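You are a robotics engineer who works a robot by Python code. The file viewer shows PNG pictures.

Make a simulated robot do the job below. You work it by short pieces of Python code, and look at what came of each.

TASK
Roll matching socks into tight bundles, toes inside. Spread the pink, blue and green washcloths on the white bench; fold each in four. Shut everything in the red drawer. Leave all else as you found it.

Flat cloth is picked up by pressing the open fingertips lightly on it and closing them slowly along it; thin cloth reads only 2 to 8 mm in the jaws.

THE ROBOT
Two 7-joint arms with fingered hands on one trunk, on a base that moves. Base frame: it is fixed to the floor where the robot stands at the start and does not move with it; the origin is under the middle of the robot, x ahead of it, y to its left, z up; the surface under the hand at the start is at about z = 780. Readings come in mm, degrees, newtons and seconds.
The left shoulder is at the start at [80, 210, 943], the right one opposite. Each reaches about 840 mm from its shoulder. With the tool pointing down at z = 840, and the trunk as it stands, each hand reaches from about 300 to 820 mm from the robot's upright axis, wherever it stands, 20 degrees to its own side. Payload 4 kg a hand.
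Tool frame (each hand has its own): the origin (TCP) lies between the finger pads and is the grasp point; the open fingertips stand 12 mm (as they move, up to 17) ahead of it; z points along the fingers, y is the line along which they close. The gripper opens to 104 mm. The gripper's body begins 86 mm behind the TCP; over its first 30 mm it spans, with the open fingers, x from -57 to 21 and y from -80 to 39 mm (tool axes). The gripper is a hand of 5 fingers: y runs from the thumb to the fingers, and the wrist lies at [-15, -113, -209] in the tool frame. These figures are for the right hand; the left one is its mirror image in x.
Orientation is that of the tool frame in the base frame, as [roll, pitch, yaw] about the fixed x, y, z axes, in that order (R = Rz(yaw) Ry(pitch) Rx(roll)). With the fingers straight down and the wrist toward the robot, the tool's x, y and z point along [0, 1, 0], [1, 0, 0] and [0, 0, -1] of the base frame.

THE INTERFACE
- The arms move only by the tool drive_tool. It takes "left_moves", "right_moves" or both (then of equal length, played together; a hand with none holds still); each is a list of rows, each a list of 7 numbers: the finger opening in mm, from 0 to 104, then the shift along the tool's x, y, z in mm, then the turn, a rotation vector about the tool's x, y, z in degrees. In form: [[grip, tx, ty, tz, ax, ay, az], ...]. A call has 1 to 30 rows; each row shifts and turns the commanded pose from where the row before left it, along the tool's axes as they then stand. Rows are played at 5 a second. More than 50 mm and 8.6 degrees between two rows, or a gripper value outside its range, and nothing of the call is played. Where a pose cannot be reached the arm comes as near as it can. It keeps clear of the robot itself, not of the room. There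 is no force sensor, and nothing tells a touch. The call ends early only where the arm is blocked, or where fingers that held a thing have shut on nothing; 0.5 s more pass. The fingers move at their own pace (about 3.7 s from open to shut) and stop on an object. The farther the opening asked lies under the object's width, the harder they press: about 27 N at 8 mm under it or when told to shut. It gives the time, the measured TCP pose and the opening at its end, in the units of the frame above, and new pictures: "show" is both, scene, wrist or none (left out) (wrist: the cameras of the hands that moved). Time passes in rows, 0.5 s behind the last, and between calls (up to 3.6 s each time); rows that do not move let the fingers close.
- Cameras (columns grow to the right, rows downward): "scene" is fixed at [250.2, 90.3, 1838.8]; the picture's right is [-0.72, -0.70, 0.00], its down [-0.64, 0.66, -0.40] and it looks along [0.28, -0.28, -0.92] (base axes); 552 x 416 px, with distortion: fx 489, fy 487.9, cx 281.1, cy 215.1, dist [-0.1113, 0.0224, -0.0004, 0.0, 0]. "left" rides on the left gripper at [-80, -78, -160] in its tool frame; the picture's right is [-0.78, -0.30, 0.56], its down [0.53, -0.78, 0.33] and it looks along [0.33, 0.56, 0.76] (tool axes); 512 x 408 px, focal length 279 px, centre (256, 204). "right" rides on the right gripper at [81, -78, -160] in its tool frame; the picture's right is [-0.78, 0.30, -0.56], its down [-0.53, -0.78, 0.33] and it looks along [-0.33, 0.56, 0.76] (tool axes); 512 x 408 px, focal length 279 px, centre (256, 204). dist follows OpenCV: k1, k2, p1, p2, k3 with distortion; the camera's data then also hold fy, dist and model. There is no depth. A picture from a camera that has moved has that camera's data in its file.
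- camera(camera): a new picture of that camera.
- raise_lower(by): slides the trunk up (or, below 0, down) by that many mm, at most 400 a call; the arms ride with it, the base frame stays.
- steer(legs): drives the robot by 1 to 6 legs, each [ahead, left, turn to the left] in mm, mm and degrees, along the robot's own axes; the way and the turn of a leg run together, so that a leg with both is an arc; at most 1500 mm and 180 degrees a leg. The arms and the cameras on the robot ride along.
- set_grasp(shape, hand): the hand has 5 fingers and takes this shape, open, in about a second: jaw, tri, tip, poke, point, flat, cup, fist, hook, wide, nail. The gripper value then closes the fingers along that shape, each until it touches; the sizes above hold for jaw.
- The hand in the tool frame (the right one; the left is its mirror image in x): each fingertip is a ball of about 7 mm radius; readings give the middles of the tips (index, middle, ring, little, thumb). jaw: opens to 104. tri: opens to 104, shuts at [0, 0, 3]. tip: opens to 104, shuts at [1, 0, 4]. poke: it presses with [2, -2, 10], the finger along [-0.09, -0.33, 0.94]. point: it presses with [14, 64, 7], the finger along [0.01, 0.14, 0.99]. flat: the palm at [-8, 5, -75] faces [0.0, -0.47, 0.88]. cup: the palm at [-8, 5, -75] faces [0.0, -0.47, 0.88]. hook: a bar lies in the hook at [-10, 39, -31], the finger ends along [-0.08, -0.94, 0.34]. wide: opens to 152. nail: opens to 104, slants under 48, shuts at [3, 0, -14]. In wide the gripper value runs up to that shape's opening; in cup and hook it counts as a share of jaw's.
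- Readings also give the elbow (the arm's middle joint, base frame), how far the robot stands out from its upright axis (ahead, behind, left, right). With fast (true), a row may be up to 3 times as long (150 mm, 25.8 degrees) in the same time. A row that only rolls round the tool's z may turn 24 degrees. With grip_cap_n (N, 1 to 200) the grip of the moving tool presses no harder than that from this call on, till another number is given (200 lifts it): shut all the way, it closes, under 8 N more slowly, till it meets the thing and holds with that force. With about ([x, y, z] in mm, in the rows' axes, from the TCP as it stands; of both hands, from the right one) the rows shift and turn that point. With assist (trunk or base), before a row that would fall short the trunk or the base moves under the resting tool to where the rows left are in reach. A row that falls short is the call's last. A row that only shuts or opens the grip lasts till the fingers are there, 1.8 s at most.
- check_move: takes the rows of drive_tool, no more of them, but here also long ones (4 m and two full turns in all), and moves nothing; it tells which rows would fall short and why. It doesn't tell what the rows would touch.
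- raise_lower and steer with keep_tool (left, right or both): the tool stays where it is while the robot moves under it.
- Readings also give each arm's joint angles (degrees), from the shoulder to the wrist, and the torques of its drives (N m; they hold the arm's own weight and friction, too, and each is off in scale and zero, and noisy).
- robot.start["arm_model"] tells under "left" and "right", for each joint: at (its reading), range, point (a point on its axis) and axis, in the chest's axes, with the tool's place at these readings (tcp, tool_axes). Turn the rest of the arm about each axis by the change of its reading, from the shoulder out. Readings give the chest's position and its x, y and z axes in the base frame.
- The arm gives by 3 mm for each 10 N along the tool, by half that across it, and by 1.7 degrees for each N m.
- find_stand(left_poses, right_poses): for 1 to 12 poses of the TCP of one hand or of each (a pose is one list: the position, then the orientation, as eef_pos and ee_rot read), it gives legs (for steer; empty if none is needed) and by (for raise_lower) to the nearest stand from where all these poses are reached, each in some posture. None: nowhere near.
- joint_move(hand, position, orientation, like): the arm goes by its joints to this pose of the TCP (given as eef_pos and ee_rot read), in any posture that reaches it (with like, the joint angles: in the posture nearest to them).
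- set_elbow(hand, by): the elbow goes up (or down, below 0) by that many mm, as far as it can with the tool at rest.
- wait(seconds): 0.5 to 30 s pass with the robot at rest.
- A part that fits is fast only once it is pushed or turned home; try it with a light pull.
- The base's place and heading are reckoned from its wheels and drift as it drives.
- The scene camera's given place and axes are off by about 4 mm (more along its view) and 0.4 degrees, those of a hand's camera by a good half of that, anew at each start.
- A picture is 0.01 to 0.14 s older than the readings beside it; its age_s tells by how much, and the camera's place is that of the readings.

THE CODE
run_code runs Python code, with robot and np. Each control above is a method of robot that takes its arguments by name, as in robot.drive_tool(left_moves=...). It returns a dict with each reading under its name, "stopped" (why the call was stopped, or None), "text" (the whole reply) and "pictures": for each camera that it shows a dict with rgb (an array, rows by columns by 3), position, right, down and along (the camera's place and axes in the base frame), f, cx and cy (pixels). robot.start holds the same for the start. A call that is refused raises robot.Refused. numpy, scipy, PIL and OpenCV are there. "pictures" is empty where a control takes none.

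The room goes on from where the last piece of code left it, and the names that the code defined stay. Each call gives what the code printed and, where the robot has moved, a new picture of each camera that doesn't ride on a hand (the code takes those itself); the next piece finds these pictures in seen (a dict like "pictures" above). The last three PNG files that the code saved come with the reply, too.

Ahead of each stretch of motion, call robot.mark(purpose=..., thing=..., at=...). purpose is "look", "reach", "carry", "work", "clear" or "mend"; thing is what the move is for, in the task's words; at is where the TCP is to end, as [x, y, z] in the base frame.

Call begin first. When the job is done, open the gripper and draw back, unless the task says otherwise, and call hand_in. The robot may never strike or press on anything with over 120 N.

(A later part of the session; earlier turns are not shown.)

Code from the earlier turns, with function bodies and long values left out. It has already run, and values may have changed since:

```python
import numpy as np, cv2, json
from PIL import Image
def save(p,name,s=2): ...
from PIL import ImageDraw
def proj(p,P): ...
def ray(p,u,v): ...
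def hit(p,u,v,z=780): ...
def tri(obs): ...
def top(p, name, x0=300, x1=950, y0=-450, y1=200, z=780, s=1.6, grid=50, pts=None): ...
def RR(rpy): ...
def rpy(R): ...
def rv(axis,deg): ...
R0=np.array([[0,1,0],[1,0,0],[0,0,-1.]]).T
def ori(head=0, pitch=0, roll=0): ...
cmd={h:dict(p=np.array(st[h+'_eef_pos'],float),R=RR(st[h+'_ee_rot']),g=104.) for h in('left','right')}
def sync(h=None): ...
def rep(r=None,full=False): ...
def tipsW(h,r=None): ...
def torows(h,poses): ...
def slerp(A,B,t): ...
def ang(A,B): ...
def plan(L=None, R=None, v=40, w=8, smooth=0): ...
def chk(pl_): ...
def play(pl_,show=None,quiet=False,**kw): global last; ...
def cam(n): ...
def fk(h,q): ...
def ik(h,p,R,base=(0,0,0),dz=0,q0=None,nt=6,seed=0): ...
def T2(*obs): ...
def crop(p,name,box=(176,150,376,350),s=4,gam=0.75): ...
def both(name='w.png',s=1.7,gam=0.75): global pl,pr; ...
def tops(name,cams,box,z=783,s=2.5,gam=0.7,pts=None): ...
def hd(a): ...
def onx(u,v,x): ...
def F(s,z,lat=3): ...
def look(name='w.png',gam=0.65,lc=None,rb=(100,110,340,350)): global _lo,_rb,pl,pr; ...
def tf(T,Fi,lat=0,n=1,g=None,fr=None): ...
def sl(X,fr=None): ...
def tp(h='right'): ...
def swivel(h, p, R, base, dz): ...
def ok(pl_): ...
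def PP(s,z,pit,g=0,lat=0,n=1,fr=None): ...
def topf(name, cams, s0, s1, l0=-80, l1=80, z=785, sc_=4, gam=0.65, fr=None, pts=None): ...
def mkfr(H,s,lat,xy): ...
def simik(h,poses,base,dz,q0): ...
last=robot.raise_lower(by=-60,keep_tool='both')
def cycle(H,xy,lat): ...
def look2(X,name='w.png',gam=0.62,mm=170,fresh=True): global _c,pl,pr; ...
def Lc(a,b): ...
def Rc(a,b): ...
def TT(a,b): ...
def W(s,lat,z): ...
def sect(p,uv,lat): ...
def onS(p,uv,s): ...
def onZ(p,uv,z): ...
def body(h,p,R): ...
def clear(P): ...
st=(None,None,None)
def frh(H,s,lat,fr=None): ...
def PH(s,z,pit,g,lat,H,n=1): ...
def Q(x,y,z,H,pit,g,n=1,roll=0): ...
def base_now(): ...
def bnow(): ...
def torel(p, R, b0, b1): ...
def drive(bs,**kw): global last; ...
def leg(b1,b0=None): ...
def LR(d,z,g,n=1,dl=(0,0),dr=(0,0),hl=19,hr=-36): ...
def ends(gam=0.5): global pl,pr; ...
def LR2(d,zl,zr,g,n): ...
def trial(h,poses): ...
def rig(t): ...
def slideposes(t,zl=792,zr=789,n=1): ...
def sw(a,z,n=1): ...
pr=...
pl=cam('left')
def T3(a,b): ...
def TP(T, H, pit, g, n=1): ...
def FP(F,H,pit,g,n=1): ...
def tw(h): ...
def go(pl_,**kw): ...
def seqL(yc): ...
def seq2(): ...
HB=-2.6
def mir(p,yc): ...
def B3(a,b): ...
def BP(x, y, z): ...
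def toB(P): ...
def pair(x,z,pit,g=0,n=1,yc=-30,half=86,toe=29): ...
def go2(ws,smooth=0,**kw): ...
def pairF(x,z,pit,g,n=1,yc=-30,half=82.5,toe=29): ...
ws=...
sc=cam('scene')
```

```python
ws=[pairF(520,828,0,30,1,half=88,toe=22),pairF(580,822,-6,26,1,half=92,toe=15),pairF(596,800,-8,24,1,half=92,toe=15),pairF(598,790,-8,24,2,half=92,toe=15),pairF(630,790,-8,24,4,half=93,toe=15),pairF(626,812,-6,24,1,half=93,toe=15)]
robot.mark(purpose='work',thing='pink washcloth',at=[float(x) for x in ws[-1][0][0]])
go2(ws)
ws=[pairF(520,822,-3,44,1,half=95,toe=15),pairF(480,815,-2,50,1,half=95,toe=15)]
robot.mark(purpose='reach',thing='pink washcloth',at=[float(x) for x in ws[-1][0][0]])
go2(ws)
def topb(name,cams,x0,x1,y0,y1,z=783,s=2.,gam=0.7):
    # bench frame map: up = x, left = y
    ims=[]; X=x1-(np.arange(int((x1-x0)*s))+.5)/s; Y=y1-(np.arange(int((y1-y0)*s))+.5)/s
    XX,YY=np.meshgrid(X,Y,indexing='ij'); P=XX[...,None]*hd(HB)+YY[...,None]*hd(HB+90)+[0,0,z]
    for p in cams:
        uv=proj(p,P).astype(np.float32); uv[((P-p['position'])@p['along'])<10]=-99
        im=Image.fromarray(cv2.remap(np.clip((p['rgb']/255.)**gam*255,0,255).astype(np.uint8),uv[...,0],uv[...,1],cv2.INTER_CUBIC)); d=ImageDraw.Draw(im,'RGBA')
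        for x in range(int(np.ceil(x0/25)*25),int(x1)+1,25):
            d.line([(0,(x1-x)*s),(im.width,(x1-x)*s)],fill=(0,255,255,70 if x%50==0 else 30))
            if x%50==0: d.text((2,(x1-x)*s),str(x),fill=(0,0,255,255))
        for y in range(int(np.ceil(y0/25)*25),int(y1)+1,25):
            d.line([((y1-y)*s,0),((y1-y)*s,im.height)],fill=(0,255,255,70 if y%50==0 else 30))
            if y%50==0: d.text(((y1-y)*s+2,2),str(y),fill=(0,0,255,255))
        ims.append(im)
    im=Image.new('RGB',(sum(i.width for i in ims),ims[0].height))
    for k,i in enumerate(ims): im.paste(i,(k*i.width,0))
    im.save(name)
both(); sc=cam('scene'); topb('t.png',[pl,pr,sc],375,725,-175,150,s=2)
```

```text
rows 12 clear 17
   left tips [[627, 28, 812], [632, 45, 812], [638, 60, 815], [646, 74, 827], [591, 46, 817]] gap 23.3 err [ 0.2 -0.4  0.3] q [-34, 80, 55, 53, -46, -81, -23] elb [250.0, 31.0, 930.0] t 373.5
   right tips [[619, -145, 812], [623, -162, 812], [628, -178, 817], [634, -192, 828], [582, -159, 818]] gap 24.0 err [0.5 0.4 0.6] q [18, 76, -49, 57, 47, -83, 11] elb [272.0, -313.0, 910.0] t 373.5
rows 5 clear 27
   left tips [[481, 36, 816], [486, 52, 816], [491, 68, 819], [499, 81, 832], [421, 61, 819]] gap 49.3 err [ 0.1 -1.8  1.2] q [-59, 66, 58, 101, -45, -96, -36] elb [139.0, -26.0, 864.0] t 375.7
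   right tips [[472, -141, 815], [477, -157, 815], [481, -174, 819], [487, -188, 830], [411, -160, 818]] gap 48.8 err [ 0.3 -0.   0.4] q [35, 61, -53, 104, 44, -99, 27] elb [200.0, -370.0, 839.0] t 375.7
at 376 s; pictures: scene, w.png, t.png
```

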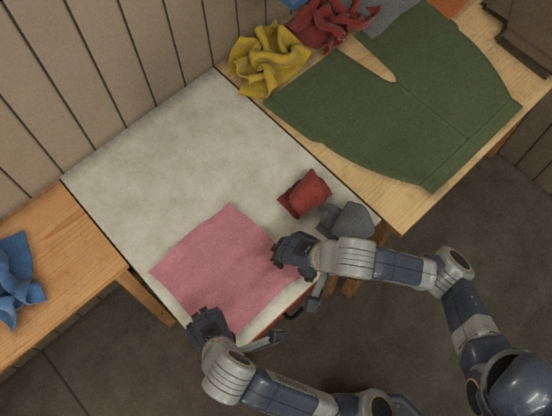

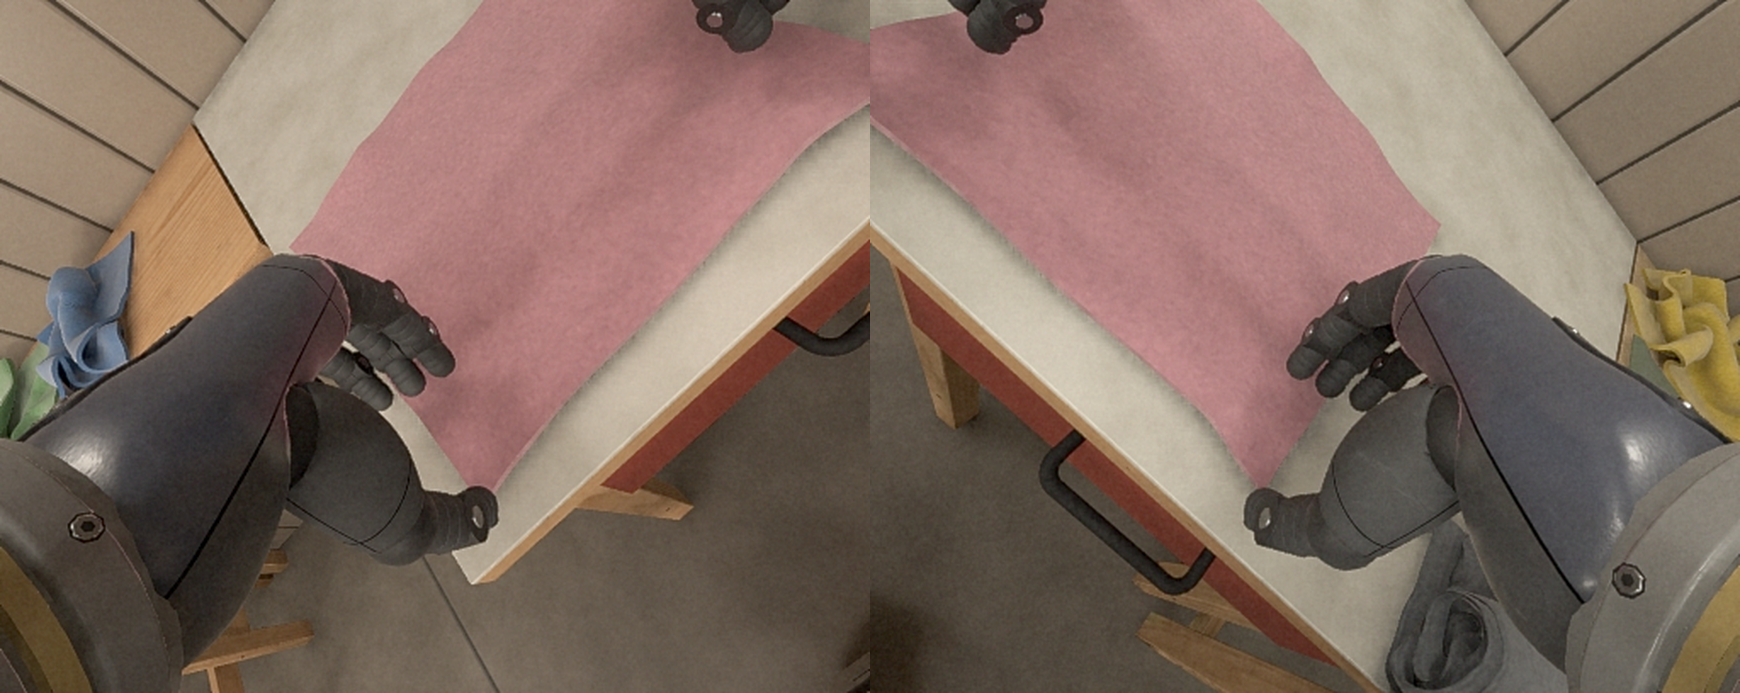

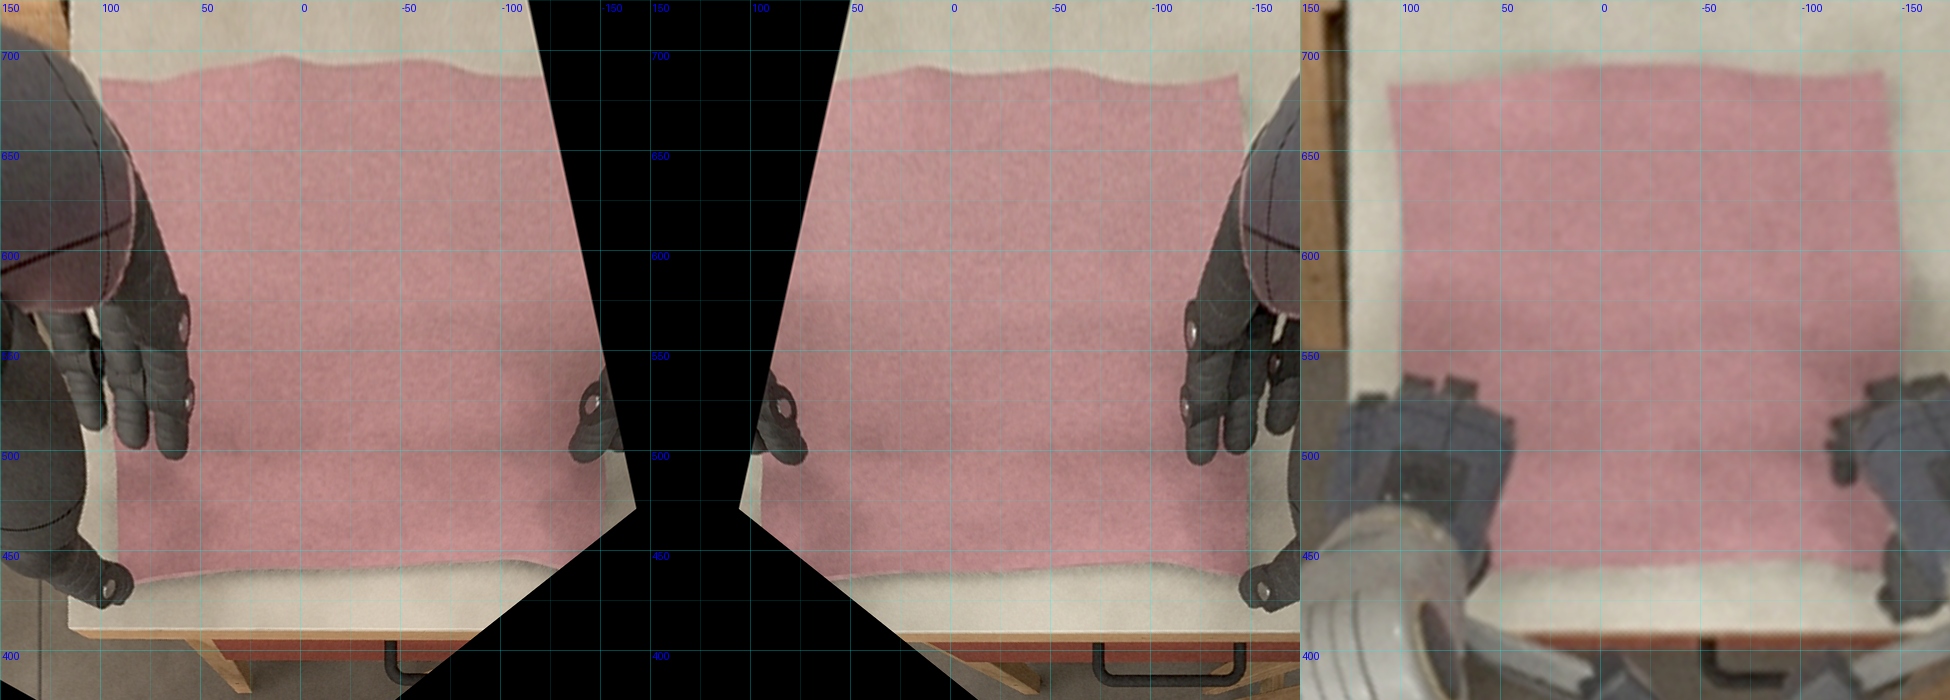

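```python
def ori2(h,pit,roll): 
    return rv([0,0,1],h)@rv([0,1,0],-pit)@rv([1,0,0],roll)@R0
def TFB(F,dT,zT,H,roll,n=1,g=None):
    # F: finger tip centre (world); thumb dT behind it along the heading, at height zT
    D=np.hypot(dT,F[2]-zT); pit=np.degrees(np.arctan2(F[2]-zT,dT)+1.2/D); gg=float(np.clip(D-15,0,104))
    R=ori(H,pit,roll); return (np.asarray(F,float)-R@np.array([0,gg/2+7,3.8]),R,gg if g is None else g,n)
def pairE(x,z,dT,zT,n=1,g=None,yl=62,yr=-118,toe=12,roll=10,dxr=0):
    return TFB(BP(x,yl,z),dT,zT,HB-toe,-roll,n,g),TFB(BP(x+dxr,yr,z),dT,zT,HB+toe,roll,n,g)
ws=[pairE(479,800,66,805,1,dxr=3),pairE(478,791,66,797,2,dxr=3),pairE(431,791,66,797,4),pairE(430,791.3,60,772,2),pairE(430,791.3,46,761,2),pairE(430,791.3,34,761,2)]
robot.mark(purpose='reach',thing='pink washcloth',at=[float(x) for x in ws[-1][0][0]])
go2(ws); both()
```

```text
rows 15 clear 55
   left tips [[426, 37, 792], [434, 53, 791], [437, 69, 789], [435, 87, 797], [403, 48, 769]] gap 24.7 err [-0.7 -0.8  2.1] q [-105, 40, 114, 124, 29, -49, -57] elb [-54.0, 35.0, 772.0] t 380.1
   right tips [[422, -131, 792], [428, -148, 790], [430, -165, 792], [428, -181, 799], [391, -142, 762]] gap 30.4 err [-0.2  0.3  0.5] q [76, -23, -57, 126, 42, -57, -50] elb [-35.0, -80.0, 723.0] t 380.1
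at 380 s; pictures: scene, w.png
```

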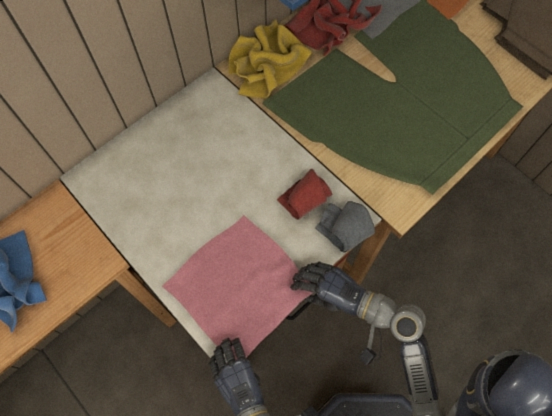

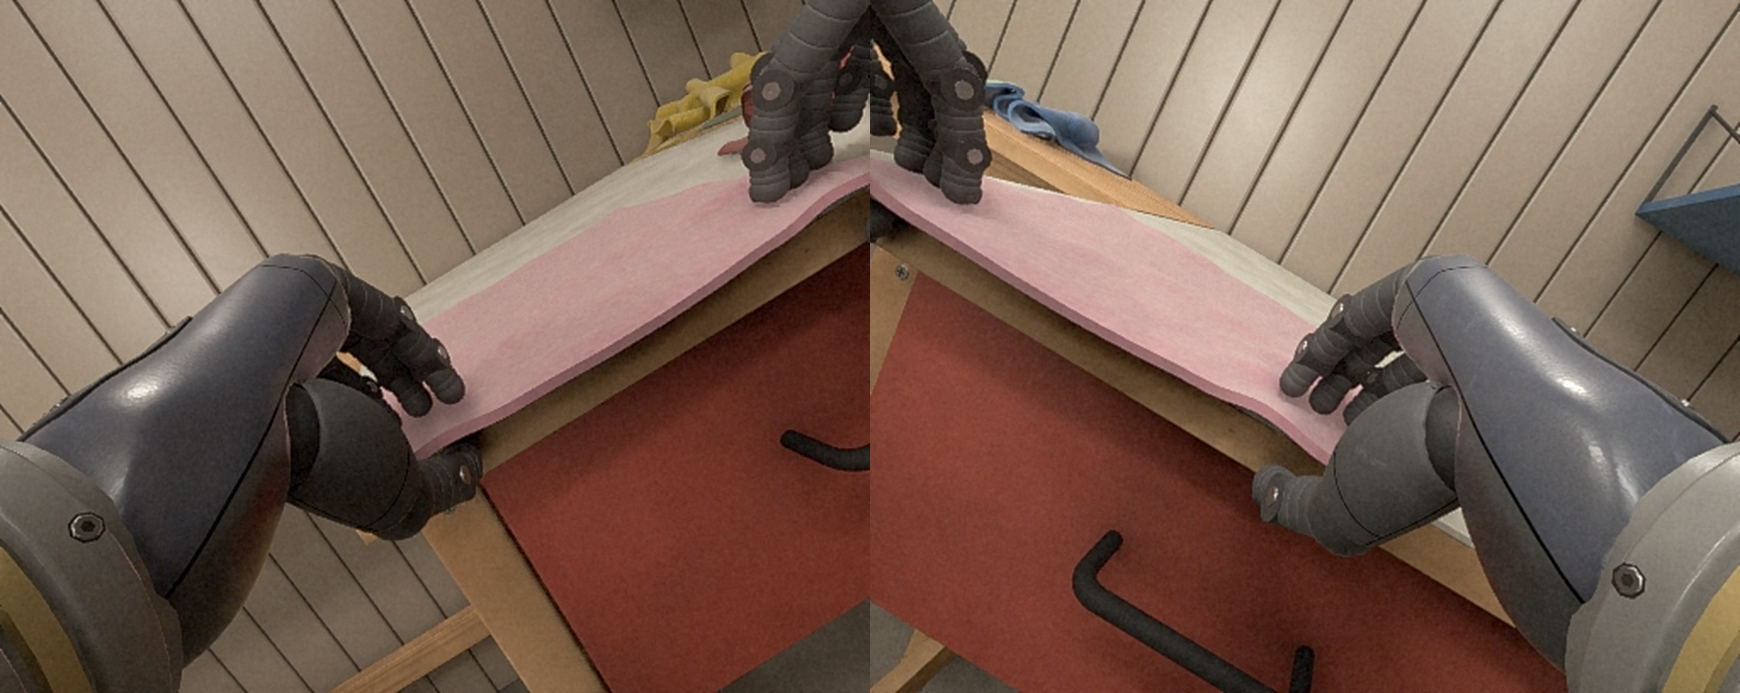

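```python
ws=[pairE(430,791.8,36,778,3),pairE(430,791.8,35,793,3),pairE(430,792,24,794,2),pairE(430,792.5,16,794,3,g=0),pairE(430,792.5,16,794,1,g=0)]
go2(ws,grip_cap_n=10); both(); sc=cam('scene'); topb('t.png',[pl,pr,sc],375,725,-175,150,s=2)
```

```text
rows 12 clear 65
   left tips [[435, 34, 797], [438, 50, 793], [440, 68, 794], [447, 83, 802], [421, 43, 798]] gap 10.9 err [-0.4 -2.   1.7] q [-66, 71, 73, 108, -44, -91, -38] elb [110.0, -50.0, 890.0] t 383.3
   right tips [[426, -132, 795], [432, -147, 793], [438, -164, 792], [435, -183, 802], [408, -140, 796]] gap 15.2 err [ 0.2 -0.8  0.8] q [40, 51, -53, 111, 44, -96, 31] elb [163.0, -364.0, 797.0] t 383.3
at 383 s; pictures: scene, w.png, t.png
```

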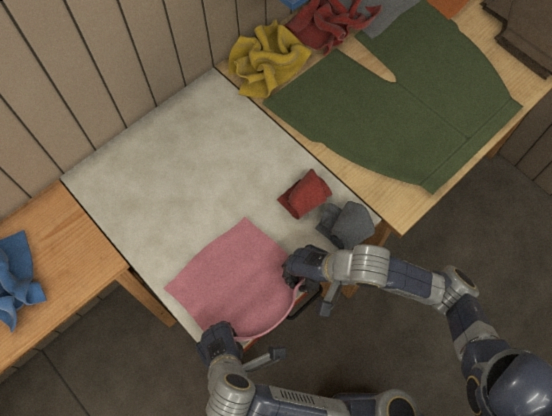

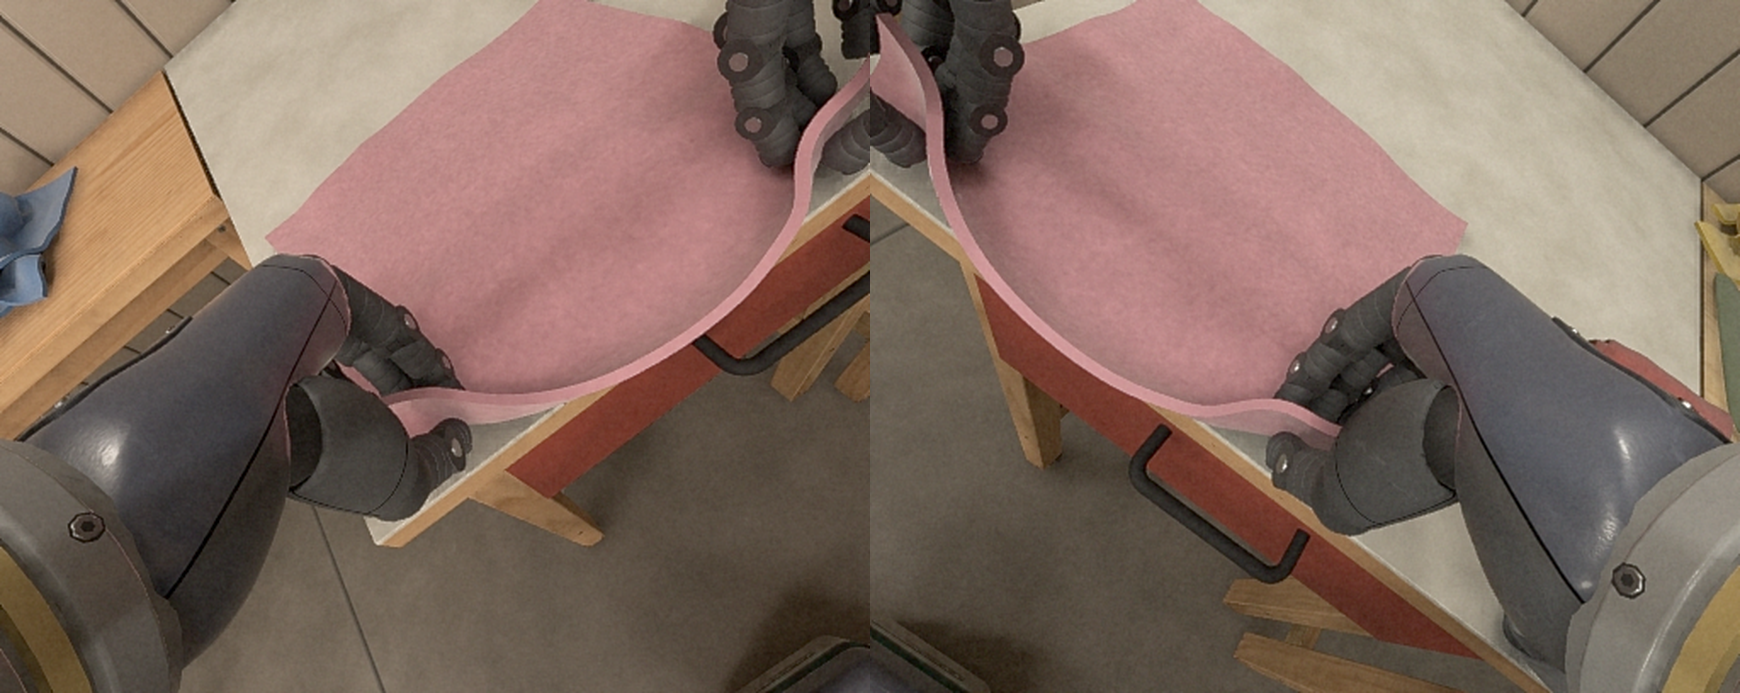

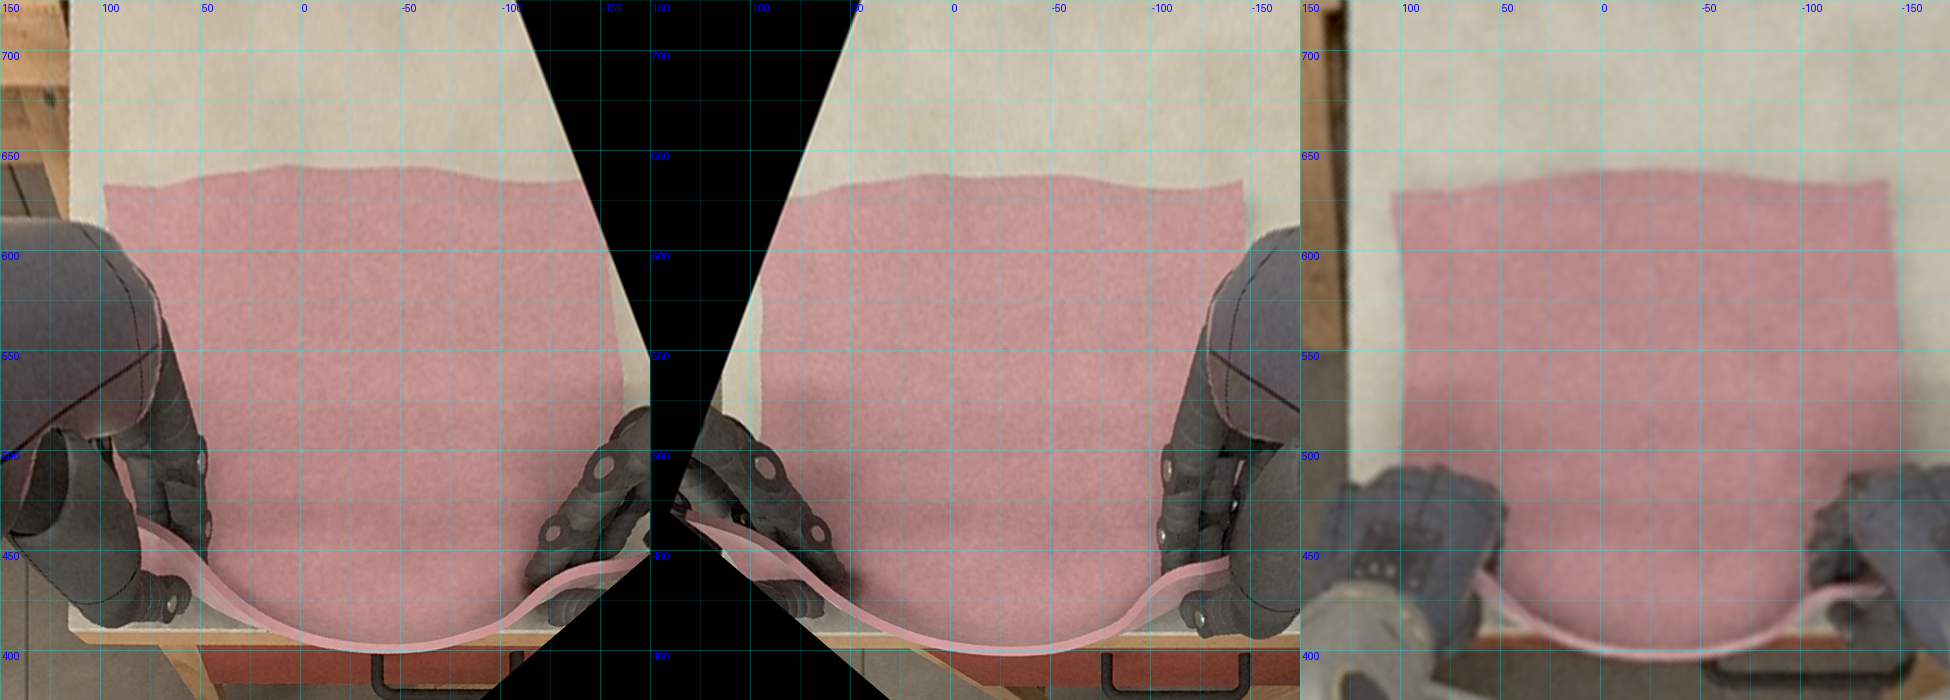

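```python
print(toB(cmd['left']['p']),toB(cmd['right']['p']))
def pairT(x,z,pit,g=0,n=1,yl=67,yr=-118,toe=12,roll=10,dxr=0):
    return (BP(x,yl,z),ori(HB-toe,pit,-roll),g,n),(BP(x+dxr,yr,z),ori(HB+toe,pit,roll),g,n)
ws=[pairT(427,812,-2,n=2,yl=64,yr=-120),pairT(445,845,-5,n=2,yl=65,yr=-120),pairT(482,872,-9,n=2),pairT(522,876,-12,n=2),pairT(562,852,-15,n=2),pairT(588,824,-15,n=2),pairT(597,808,-12,n=2)]
robot.mark(purpose='work',thing='pink washcloth',at=[float(x) for x in ws[-1][0][0]])
go2(ws,smooth=1); both(); sc=cam('scene'); topb('t.png',[pl,pr,sc],450,700,-175,150,s=2)
```

```text
[422.8  64.2 796.4] [ 422.8 -120.2  796.4]
rows 14 clear 48
   left tips [[607, 30, 804], [610, 47, 804], [610, 64, 803], [618, 79, 813], [596, 39, 809]] gap 4.3 err [-0.2 -1.2  1.5] q [-32, 85, 68, 49, -53, -83, -20] elb [260.0, 34.0, 960.0] t 386.5
   right tips [[598, -137, 804], [602, -153, 801], [609, -168, 801], [607, -187, 811], [583, -145, 809]] gap 9.1 err [-0.2  0.1  0.6] q [17, 76, -47, 52, 54, -85, 14] elb [273.0, -309.0, 910.0] t 386.5
at 387 s; pictures: scene, w.png, t.png
```

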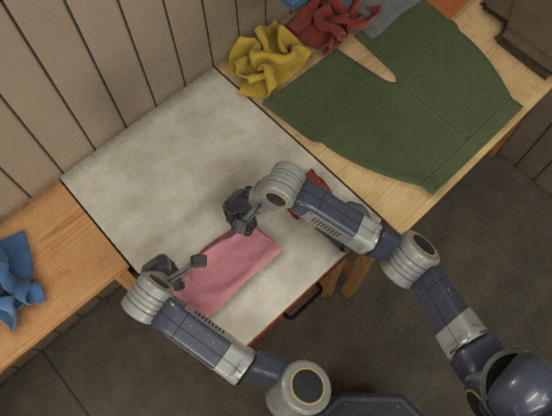

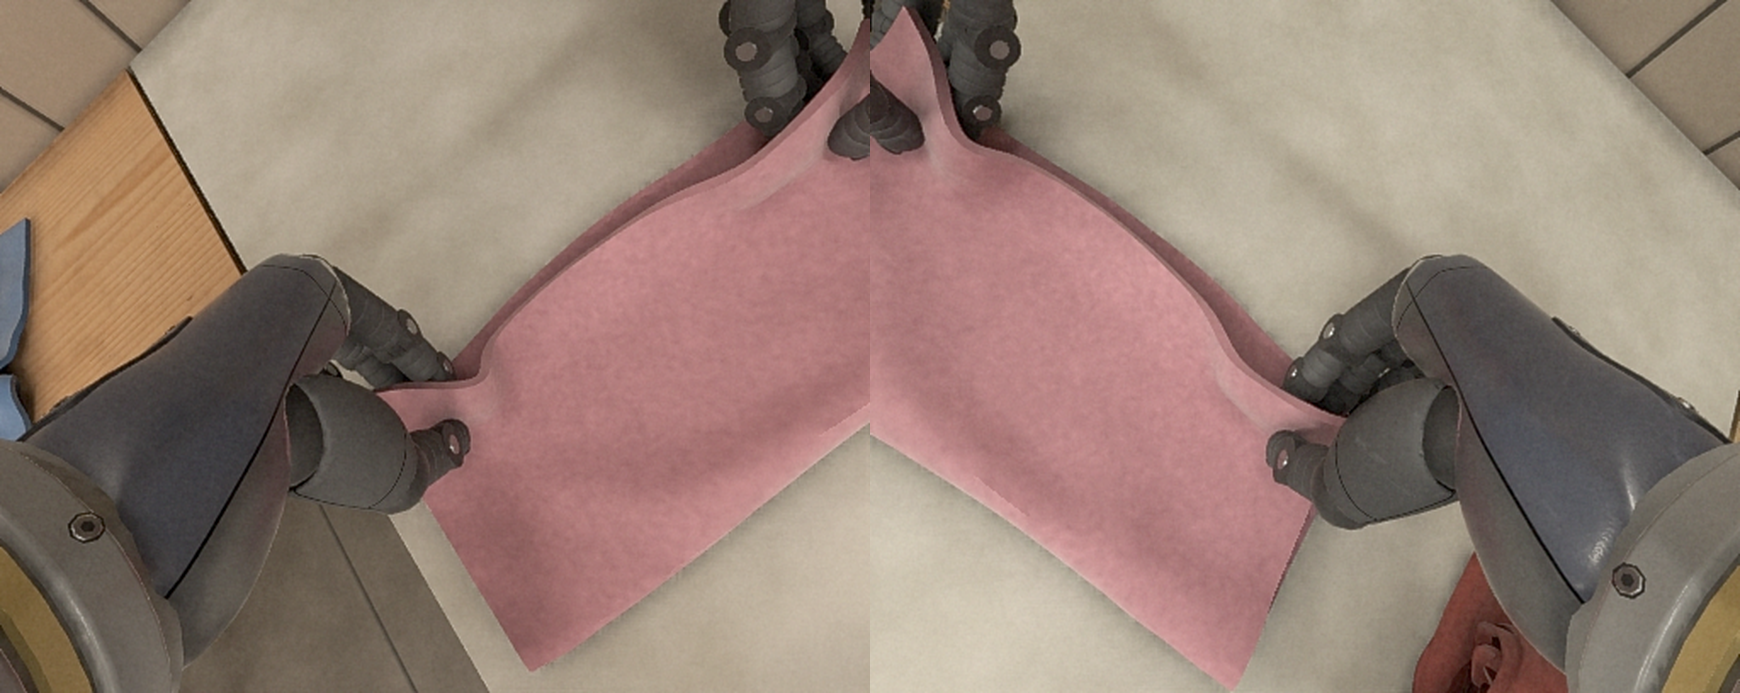

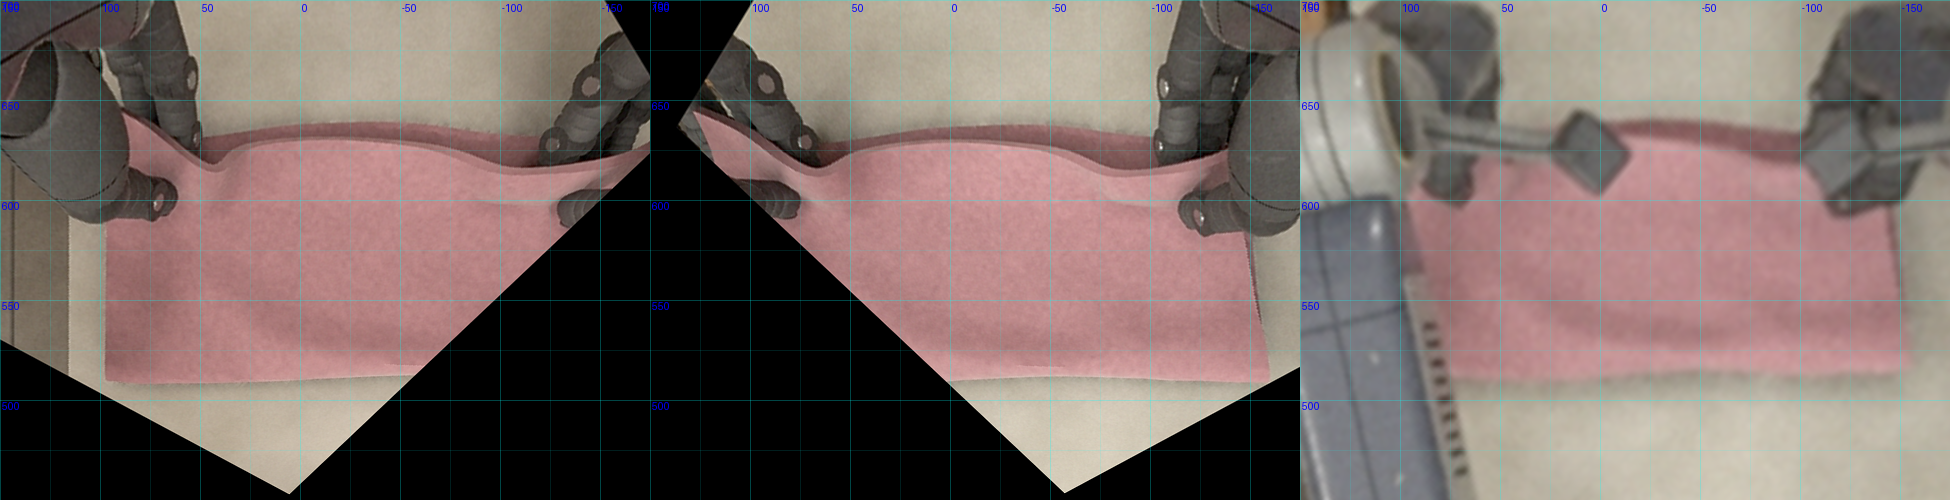

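```python
def TPr(T,H,pit,roll,g,n=1):
    R=ori(H,pit,roll); return (np.asarray(T,float)-R@np.array([0,-(g/2+7.5),2.8]),R,g,n)
def pairTh(x,z,pit,g,n=1,yl=68,yr=-120,toe=12,roll=10,dxr=0):
    return TPr(BP(x,yl,z),HB-toe,pit,-roll,g,n),TPr(BP(x+dxr,yr,z),HB+toe,pit,roll,g,n)
ws=[pairTh(593,798,0,0,2),pairTh(593,794,10,18,4),pairTh(593,794,14,48,6),pairTh(590,825,14,48,2)]
robot.mark(purpose='clear',thing='pink washcloth',at=[float(x) for x in ws[-1][0][0]])
go2(ws); both(); sc=cam('scene'); topb('t.png',[pl,pr,sc],450,700,-175,150,s=2,z=786)
```

```text
rows 14 clear 60
   left tips [[650, 19, 841], [655, 35, 839], [659, 52, 840], [662, 68, 849], [592, 40, 826]] gap 48.0 err [-0.2 -1.3  1.5] q [-43, 79, 72, 72, -35, -68, -38] elb [215.0, -5.0, 932.0] t 389.9
   right tips [[643, -131, 841], [646, -147, 837], [649, -163, 839], [652, -181, 849], [584, -147, 825]] gap 48.2 err [ 0.3 -0.3  0.5] q [26, 64, -47, 74, 44, -66, 17] elb [233.0, -338.0, 854.0] t 389.9
at 390 s; pictures: scene, w.png, t.png
```

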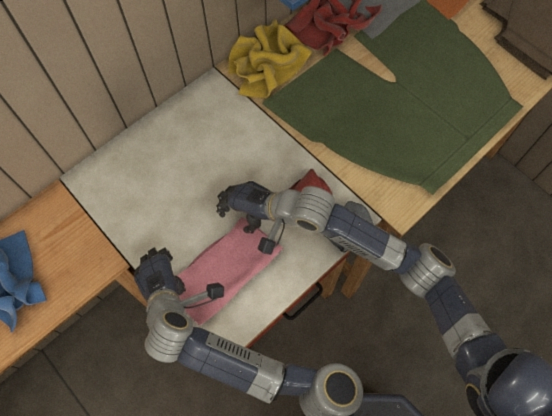

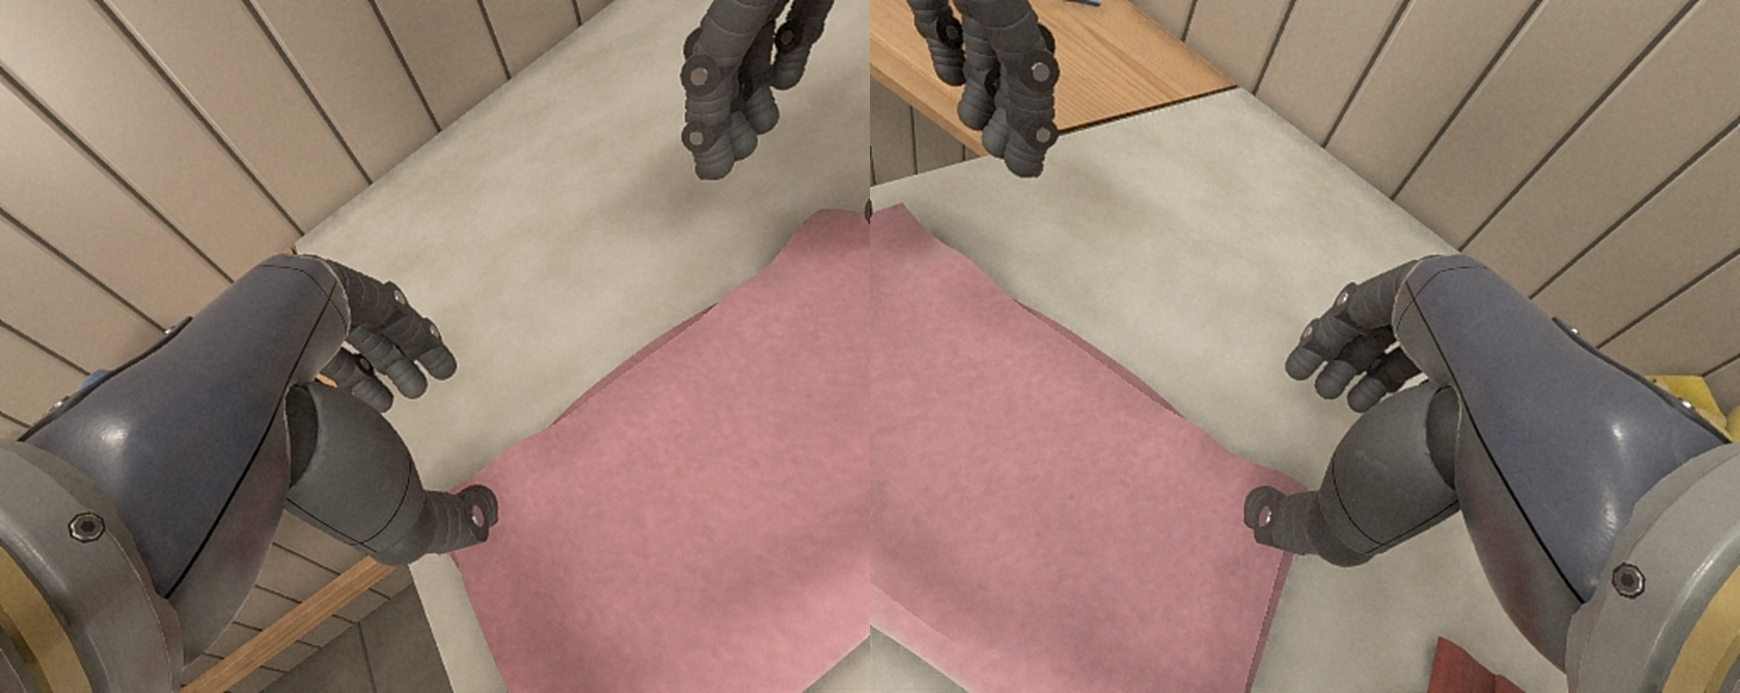

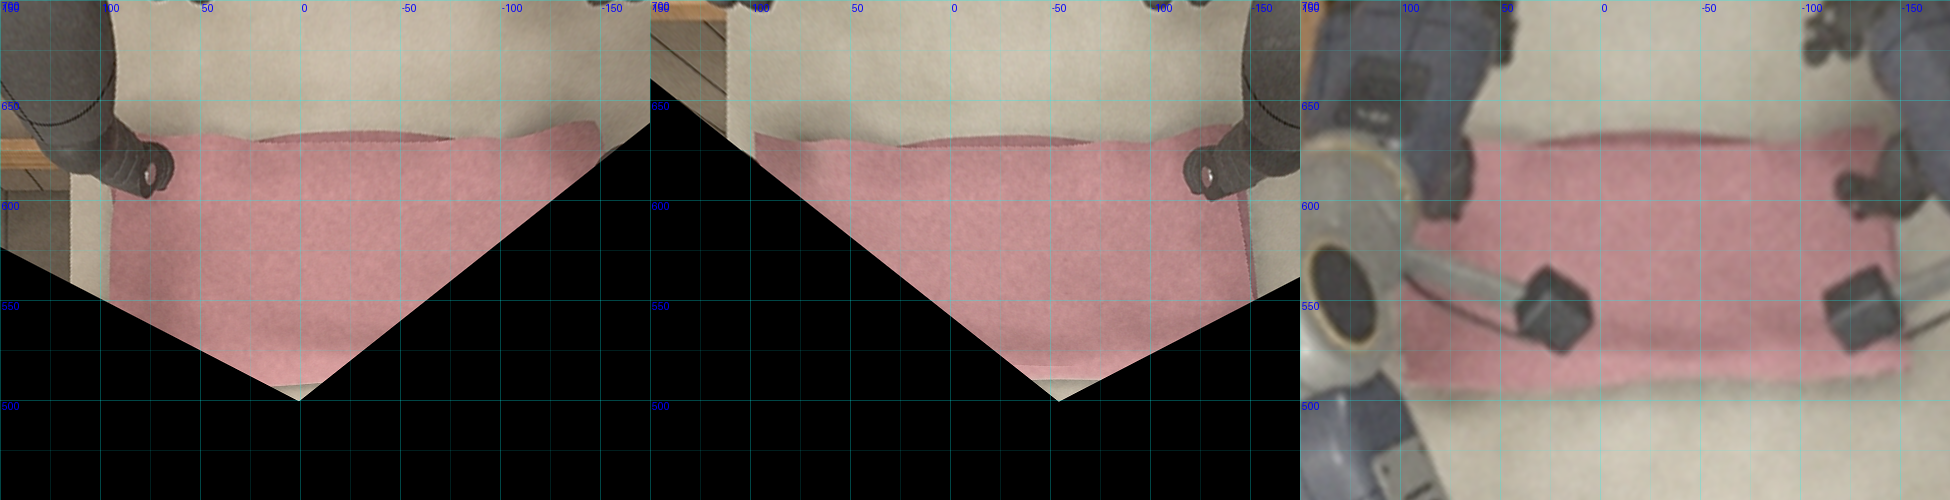

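```python
H2=HB-90
def E2(y,z,dT,zT,n=1,g=None,x=572,H=None,roll=0): return TFB(BP(x,y,z),dT,zT,H2 if H is None else H,roll,n,g)
def T2(y,z,pit,g=0,n=1,x=572,H=None): return (BP(x,y,z),ori(H2 if H is None else H,pit),g,n)
def f2seq(H):
    a=[(BP(590,80,850),ori(HB-50,5,-4),50,1),E2(53,825,66,830,H=H),E2(53,802,66,807,H=H),E2(53,793.5,66,799,2,H=H),E2(96,793.5,66,799,4,H=H),E2(96,793.8,60,772,2,H=H),E2(96,793.8,46,761,2,H=H),E2(96,793.8,35,761,2,H=H)]
    b=[E2(96,794,36,778,3,H=H),E2(96,794,35,794,3,H=H),E2(96,794.5,26,796,2,H=H),E2(96,795,18,796,3,g=0,H=H),E2(96,795,18,796,2,g=0,H=H)]
    c=[T2(99,815,-2,n=2,H=H),T2(80,848,-5,n=2,H=H),T2(45,874,-8,n=2,H=H),T2(5,878,-10,n=2,H=H),T2(-35,856,-10,n=2,H=H),T2(-62,828,-10,n=2,H=H),T2(-71,813,-8,n=2,H=H)]
    return a,b,c
Rw=[(BP(590,-190,860),ori(HB+5,6,4),40,1),(BP(560,-290,880),ori(HB,2),30,1)]
for H in(H2,H2+10):
    a,b,c=f2seq(H); P=plan(L=a,R=Rw+[st]*(len(a)-2)); print(H,len(P['left']),ok(P),min(clear(P)))
    o=simik('left',a+b+c,bnow(),52,last['left_joint angles']); print([(round(e),int(q[3])) for e,q,_ in o])
```

```text
-92.6 26 True 98
[(0, 54), (0, 27), (0, 28), (0, 28), (0, 29), (0, 23), (0, 11), (1, 2), (0, 22), (0, 29), (0, 29), (0, 29), (0, 29), (0, 28), (0, 25), (0, 17), (0, 6), (3, 2), (6, 2), (5, 2)]
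-82.6 24 True 98
[(0, 54), (0, 40), (0, 40), (0, 40), (0, 41), (0, 43), (0, 38), (0, 35), (0, 42), (0, 41), (0, 40), (0, 40), (0, 40), (0, 38), (0, 35), (0, 28), (0, 19), (0, 13), (0, 7), (0, 10)]
at 390 s; pictures: scene
```

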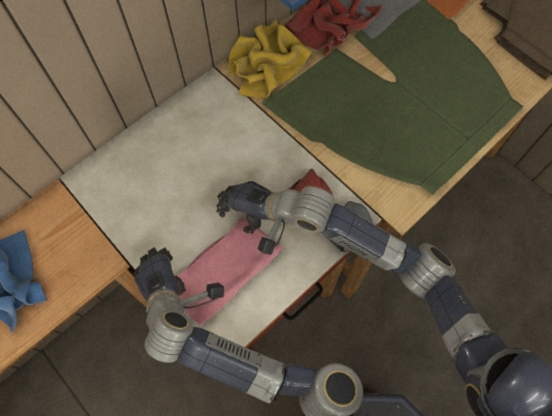

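```python
H2=HB-87; RL2=5
def E2(y,z,dT,zT,n=1,g=None,x=572): return TFB(BP(x,y,z),dT,zT,H2,RL2,n,g)
def T2(y,z,pit,g=0,n=1,x=572): return (BP(x,y,z),ori(H2,pit,RL2),g,n)
a=[(BP(590,80,850),ori(HB-50,5,-3),50,1),E2(53,822,66,827),E2(53,802,66,807),E2(53,793.5,66,799,2),E2(96,793.5,66,799,4),E2(96,794,60,772,2),E2(96,794,47,761,2),E2(96,794,36,761,2)]
P=plan(L=a,R=Rw+[st]*(len(a)-2)); print(len(P['left']),ok(P),min(clear(P)))
robot.mark(purpose='reach',thing='pink washcloth',at=[float(x) for x in a[-1][0]])
go(P); both(); sc=cam('scene'); topb('t.png',[sc],450,700,-175,175,s=2.5,z=786)
```

```text
25 True 97
   left tips [[570, 68, 796], [587, 69, 797], [603, 74, 800], [617, 83, 810], [576, 104, 764]] gap 34.7 err [ 0.2 -0.8  1.5] q [-3, 75, 87, 30, -4, -108, -110] elb [311.0, 172.0, 915.0] t 395.4
   right tips [[570, -310, 877], [568, -327, 877], [568, -343, 881], [569, -358, 893], [524, -315, 877]] gap 30.6 err [ 0.2 -0.1  0.3] q [40, 73, -44, 78, 46, -90, 14] elb [204.0, -404.0, 895.0] t 395.4
at 395 s; pictures: scene, w.png, t.png
```

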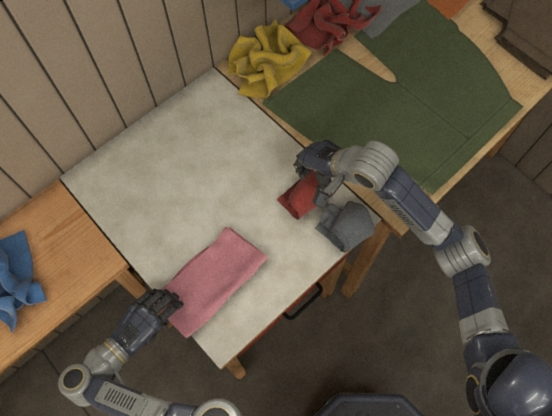

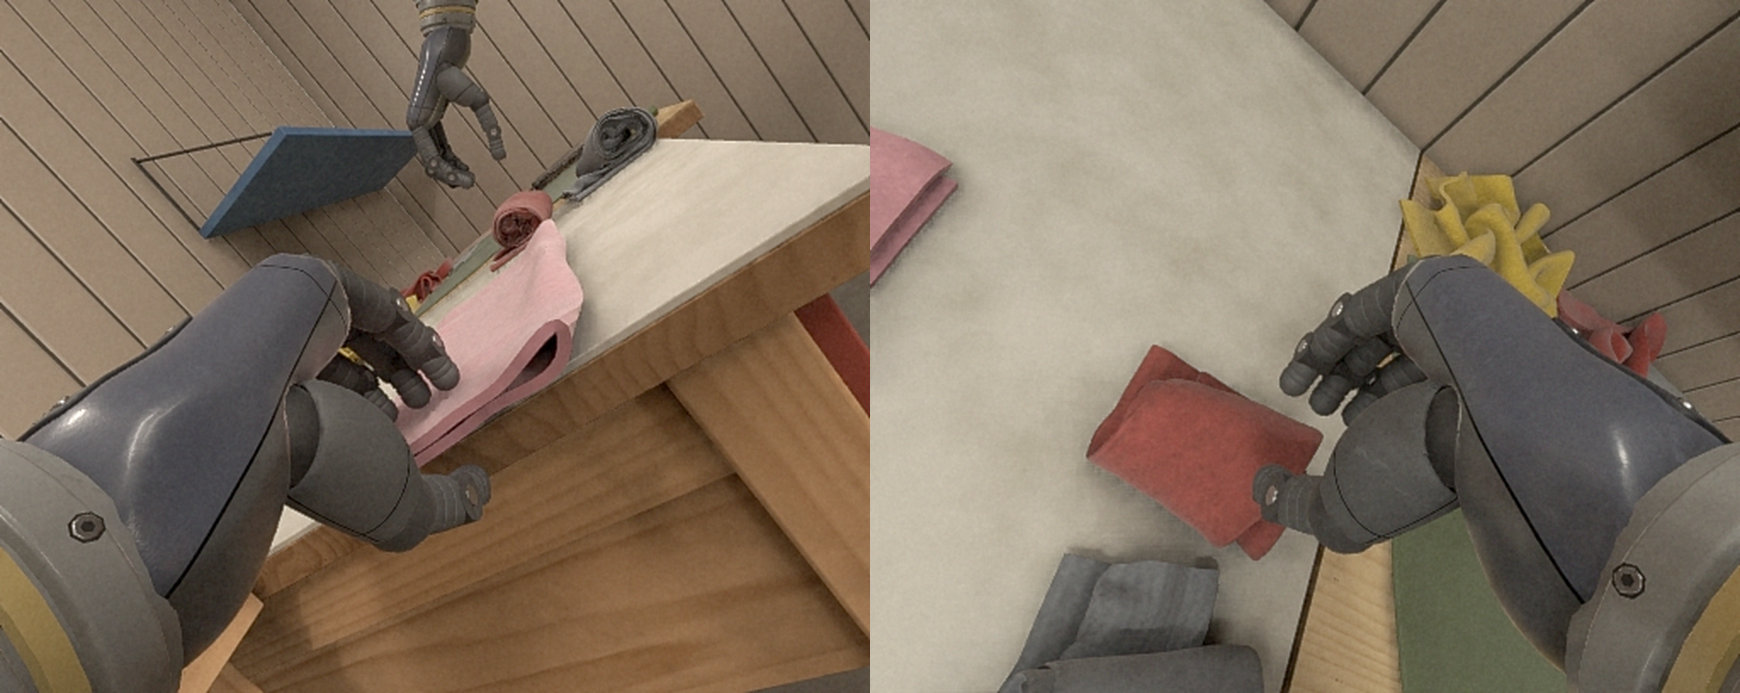

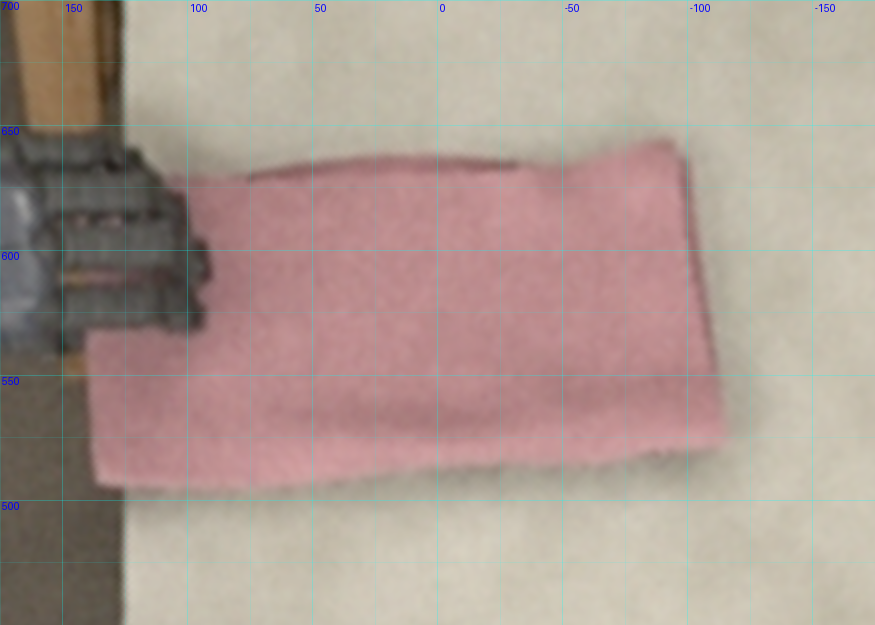

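```python
b=[E2(101,793.8,28,762,2),E2(101,794,27,778,3),E2(101,794.3,28,794,4),E2(101,795,22,797,2),E2(101,795.5,18,797,3,g=0),E2(101,795.5,18,797,2,g=0)]
go(plan(L=b),grip_cap_n=10); pl=cam('left'); crop(pl,'w.png',(140,110,440,380),3.2,0.7)
```

```text
left tips [[570, 70, 797], [585, 70, 798], [604, 74, 803], [617, 72, 816], [574, 90, 800]] gap 11.8 err [-0.2 -1.4  1.1] q [-19, 82, 63, 43, -27, -105, -99] elb [294.0, 93.0, 944.0] t 398.7
at 399 s; pictures: scene, w.png
```

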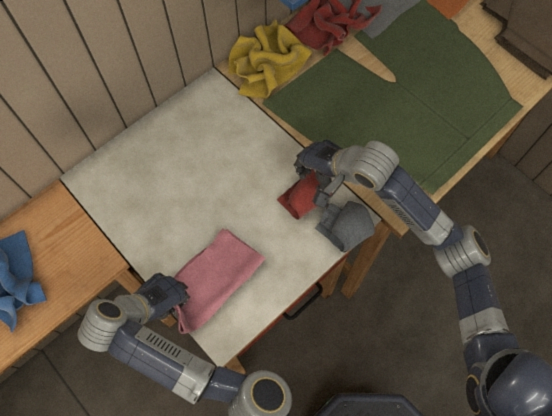

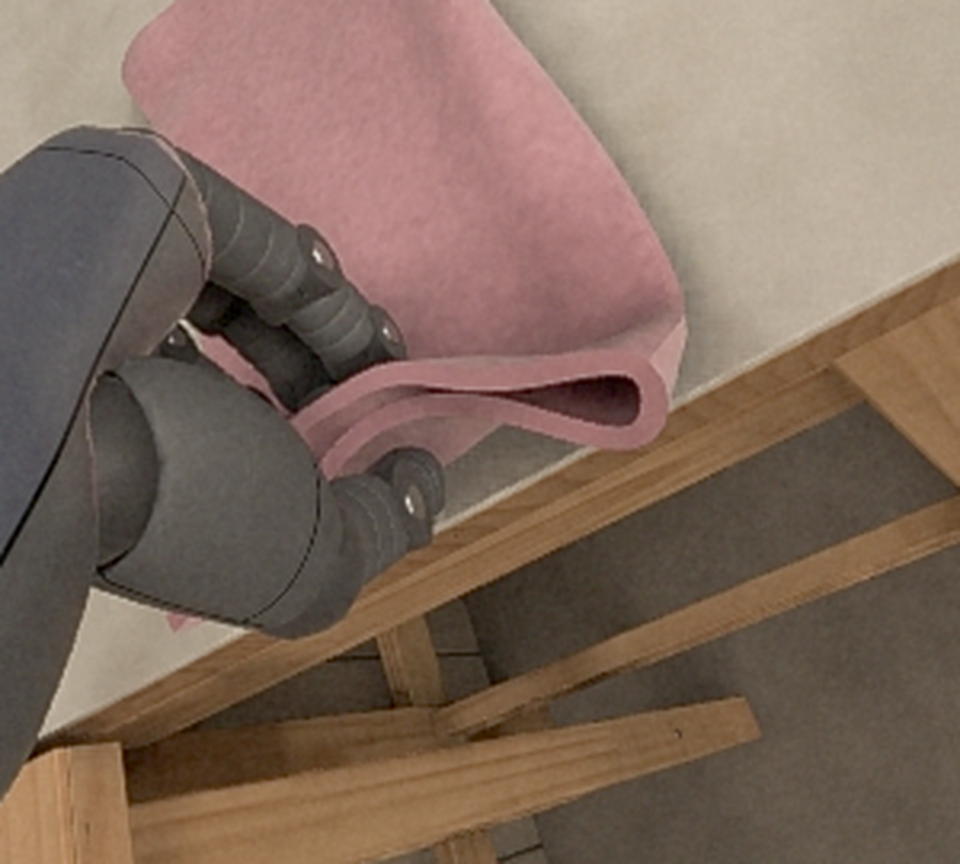

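```python
c=[T2(104,815,-2,n=2),T2(84,848,-5,n=2,x=573),T2(45,876,-8,n=2,x=575),T2(0,882,-10,n=2,x=578),T2(-42,860,-10,n=2,x=581),T2(-70,832,-10,n=2,x=583),T2(-81,816,-8,n=2,x=584)]
P=plan(L=c,smooth=1); print(len(P['left']),ok(P),min(clear(P)))
robot.mark(purpose='work',thing='pink washcloth',at=[float(x) for x in c[-1][0]])
if ok(P):
    go(P); both(); sc=cam('scene'); topb('t.png',[pl,pr,sc],470,680,-150,60,s=2.8,z=788)
```

```text
14 True 126
   left tips [[573, -120, 812], [589, -120, 814], [607, -117, 819], [621, -120, 832], [577, -101, 818]] gap 11.6 err [-0.9 -1.2  1.2] q [-24, 93, 56, 5, -31, -80, -71] elb [287.0, 72.0, 1000.0] t 402.0
at 402 s; pictures: scene, w.png, t.png
```

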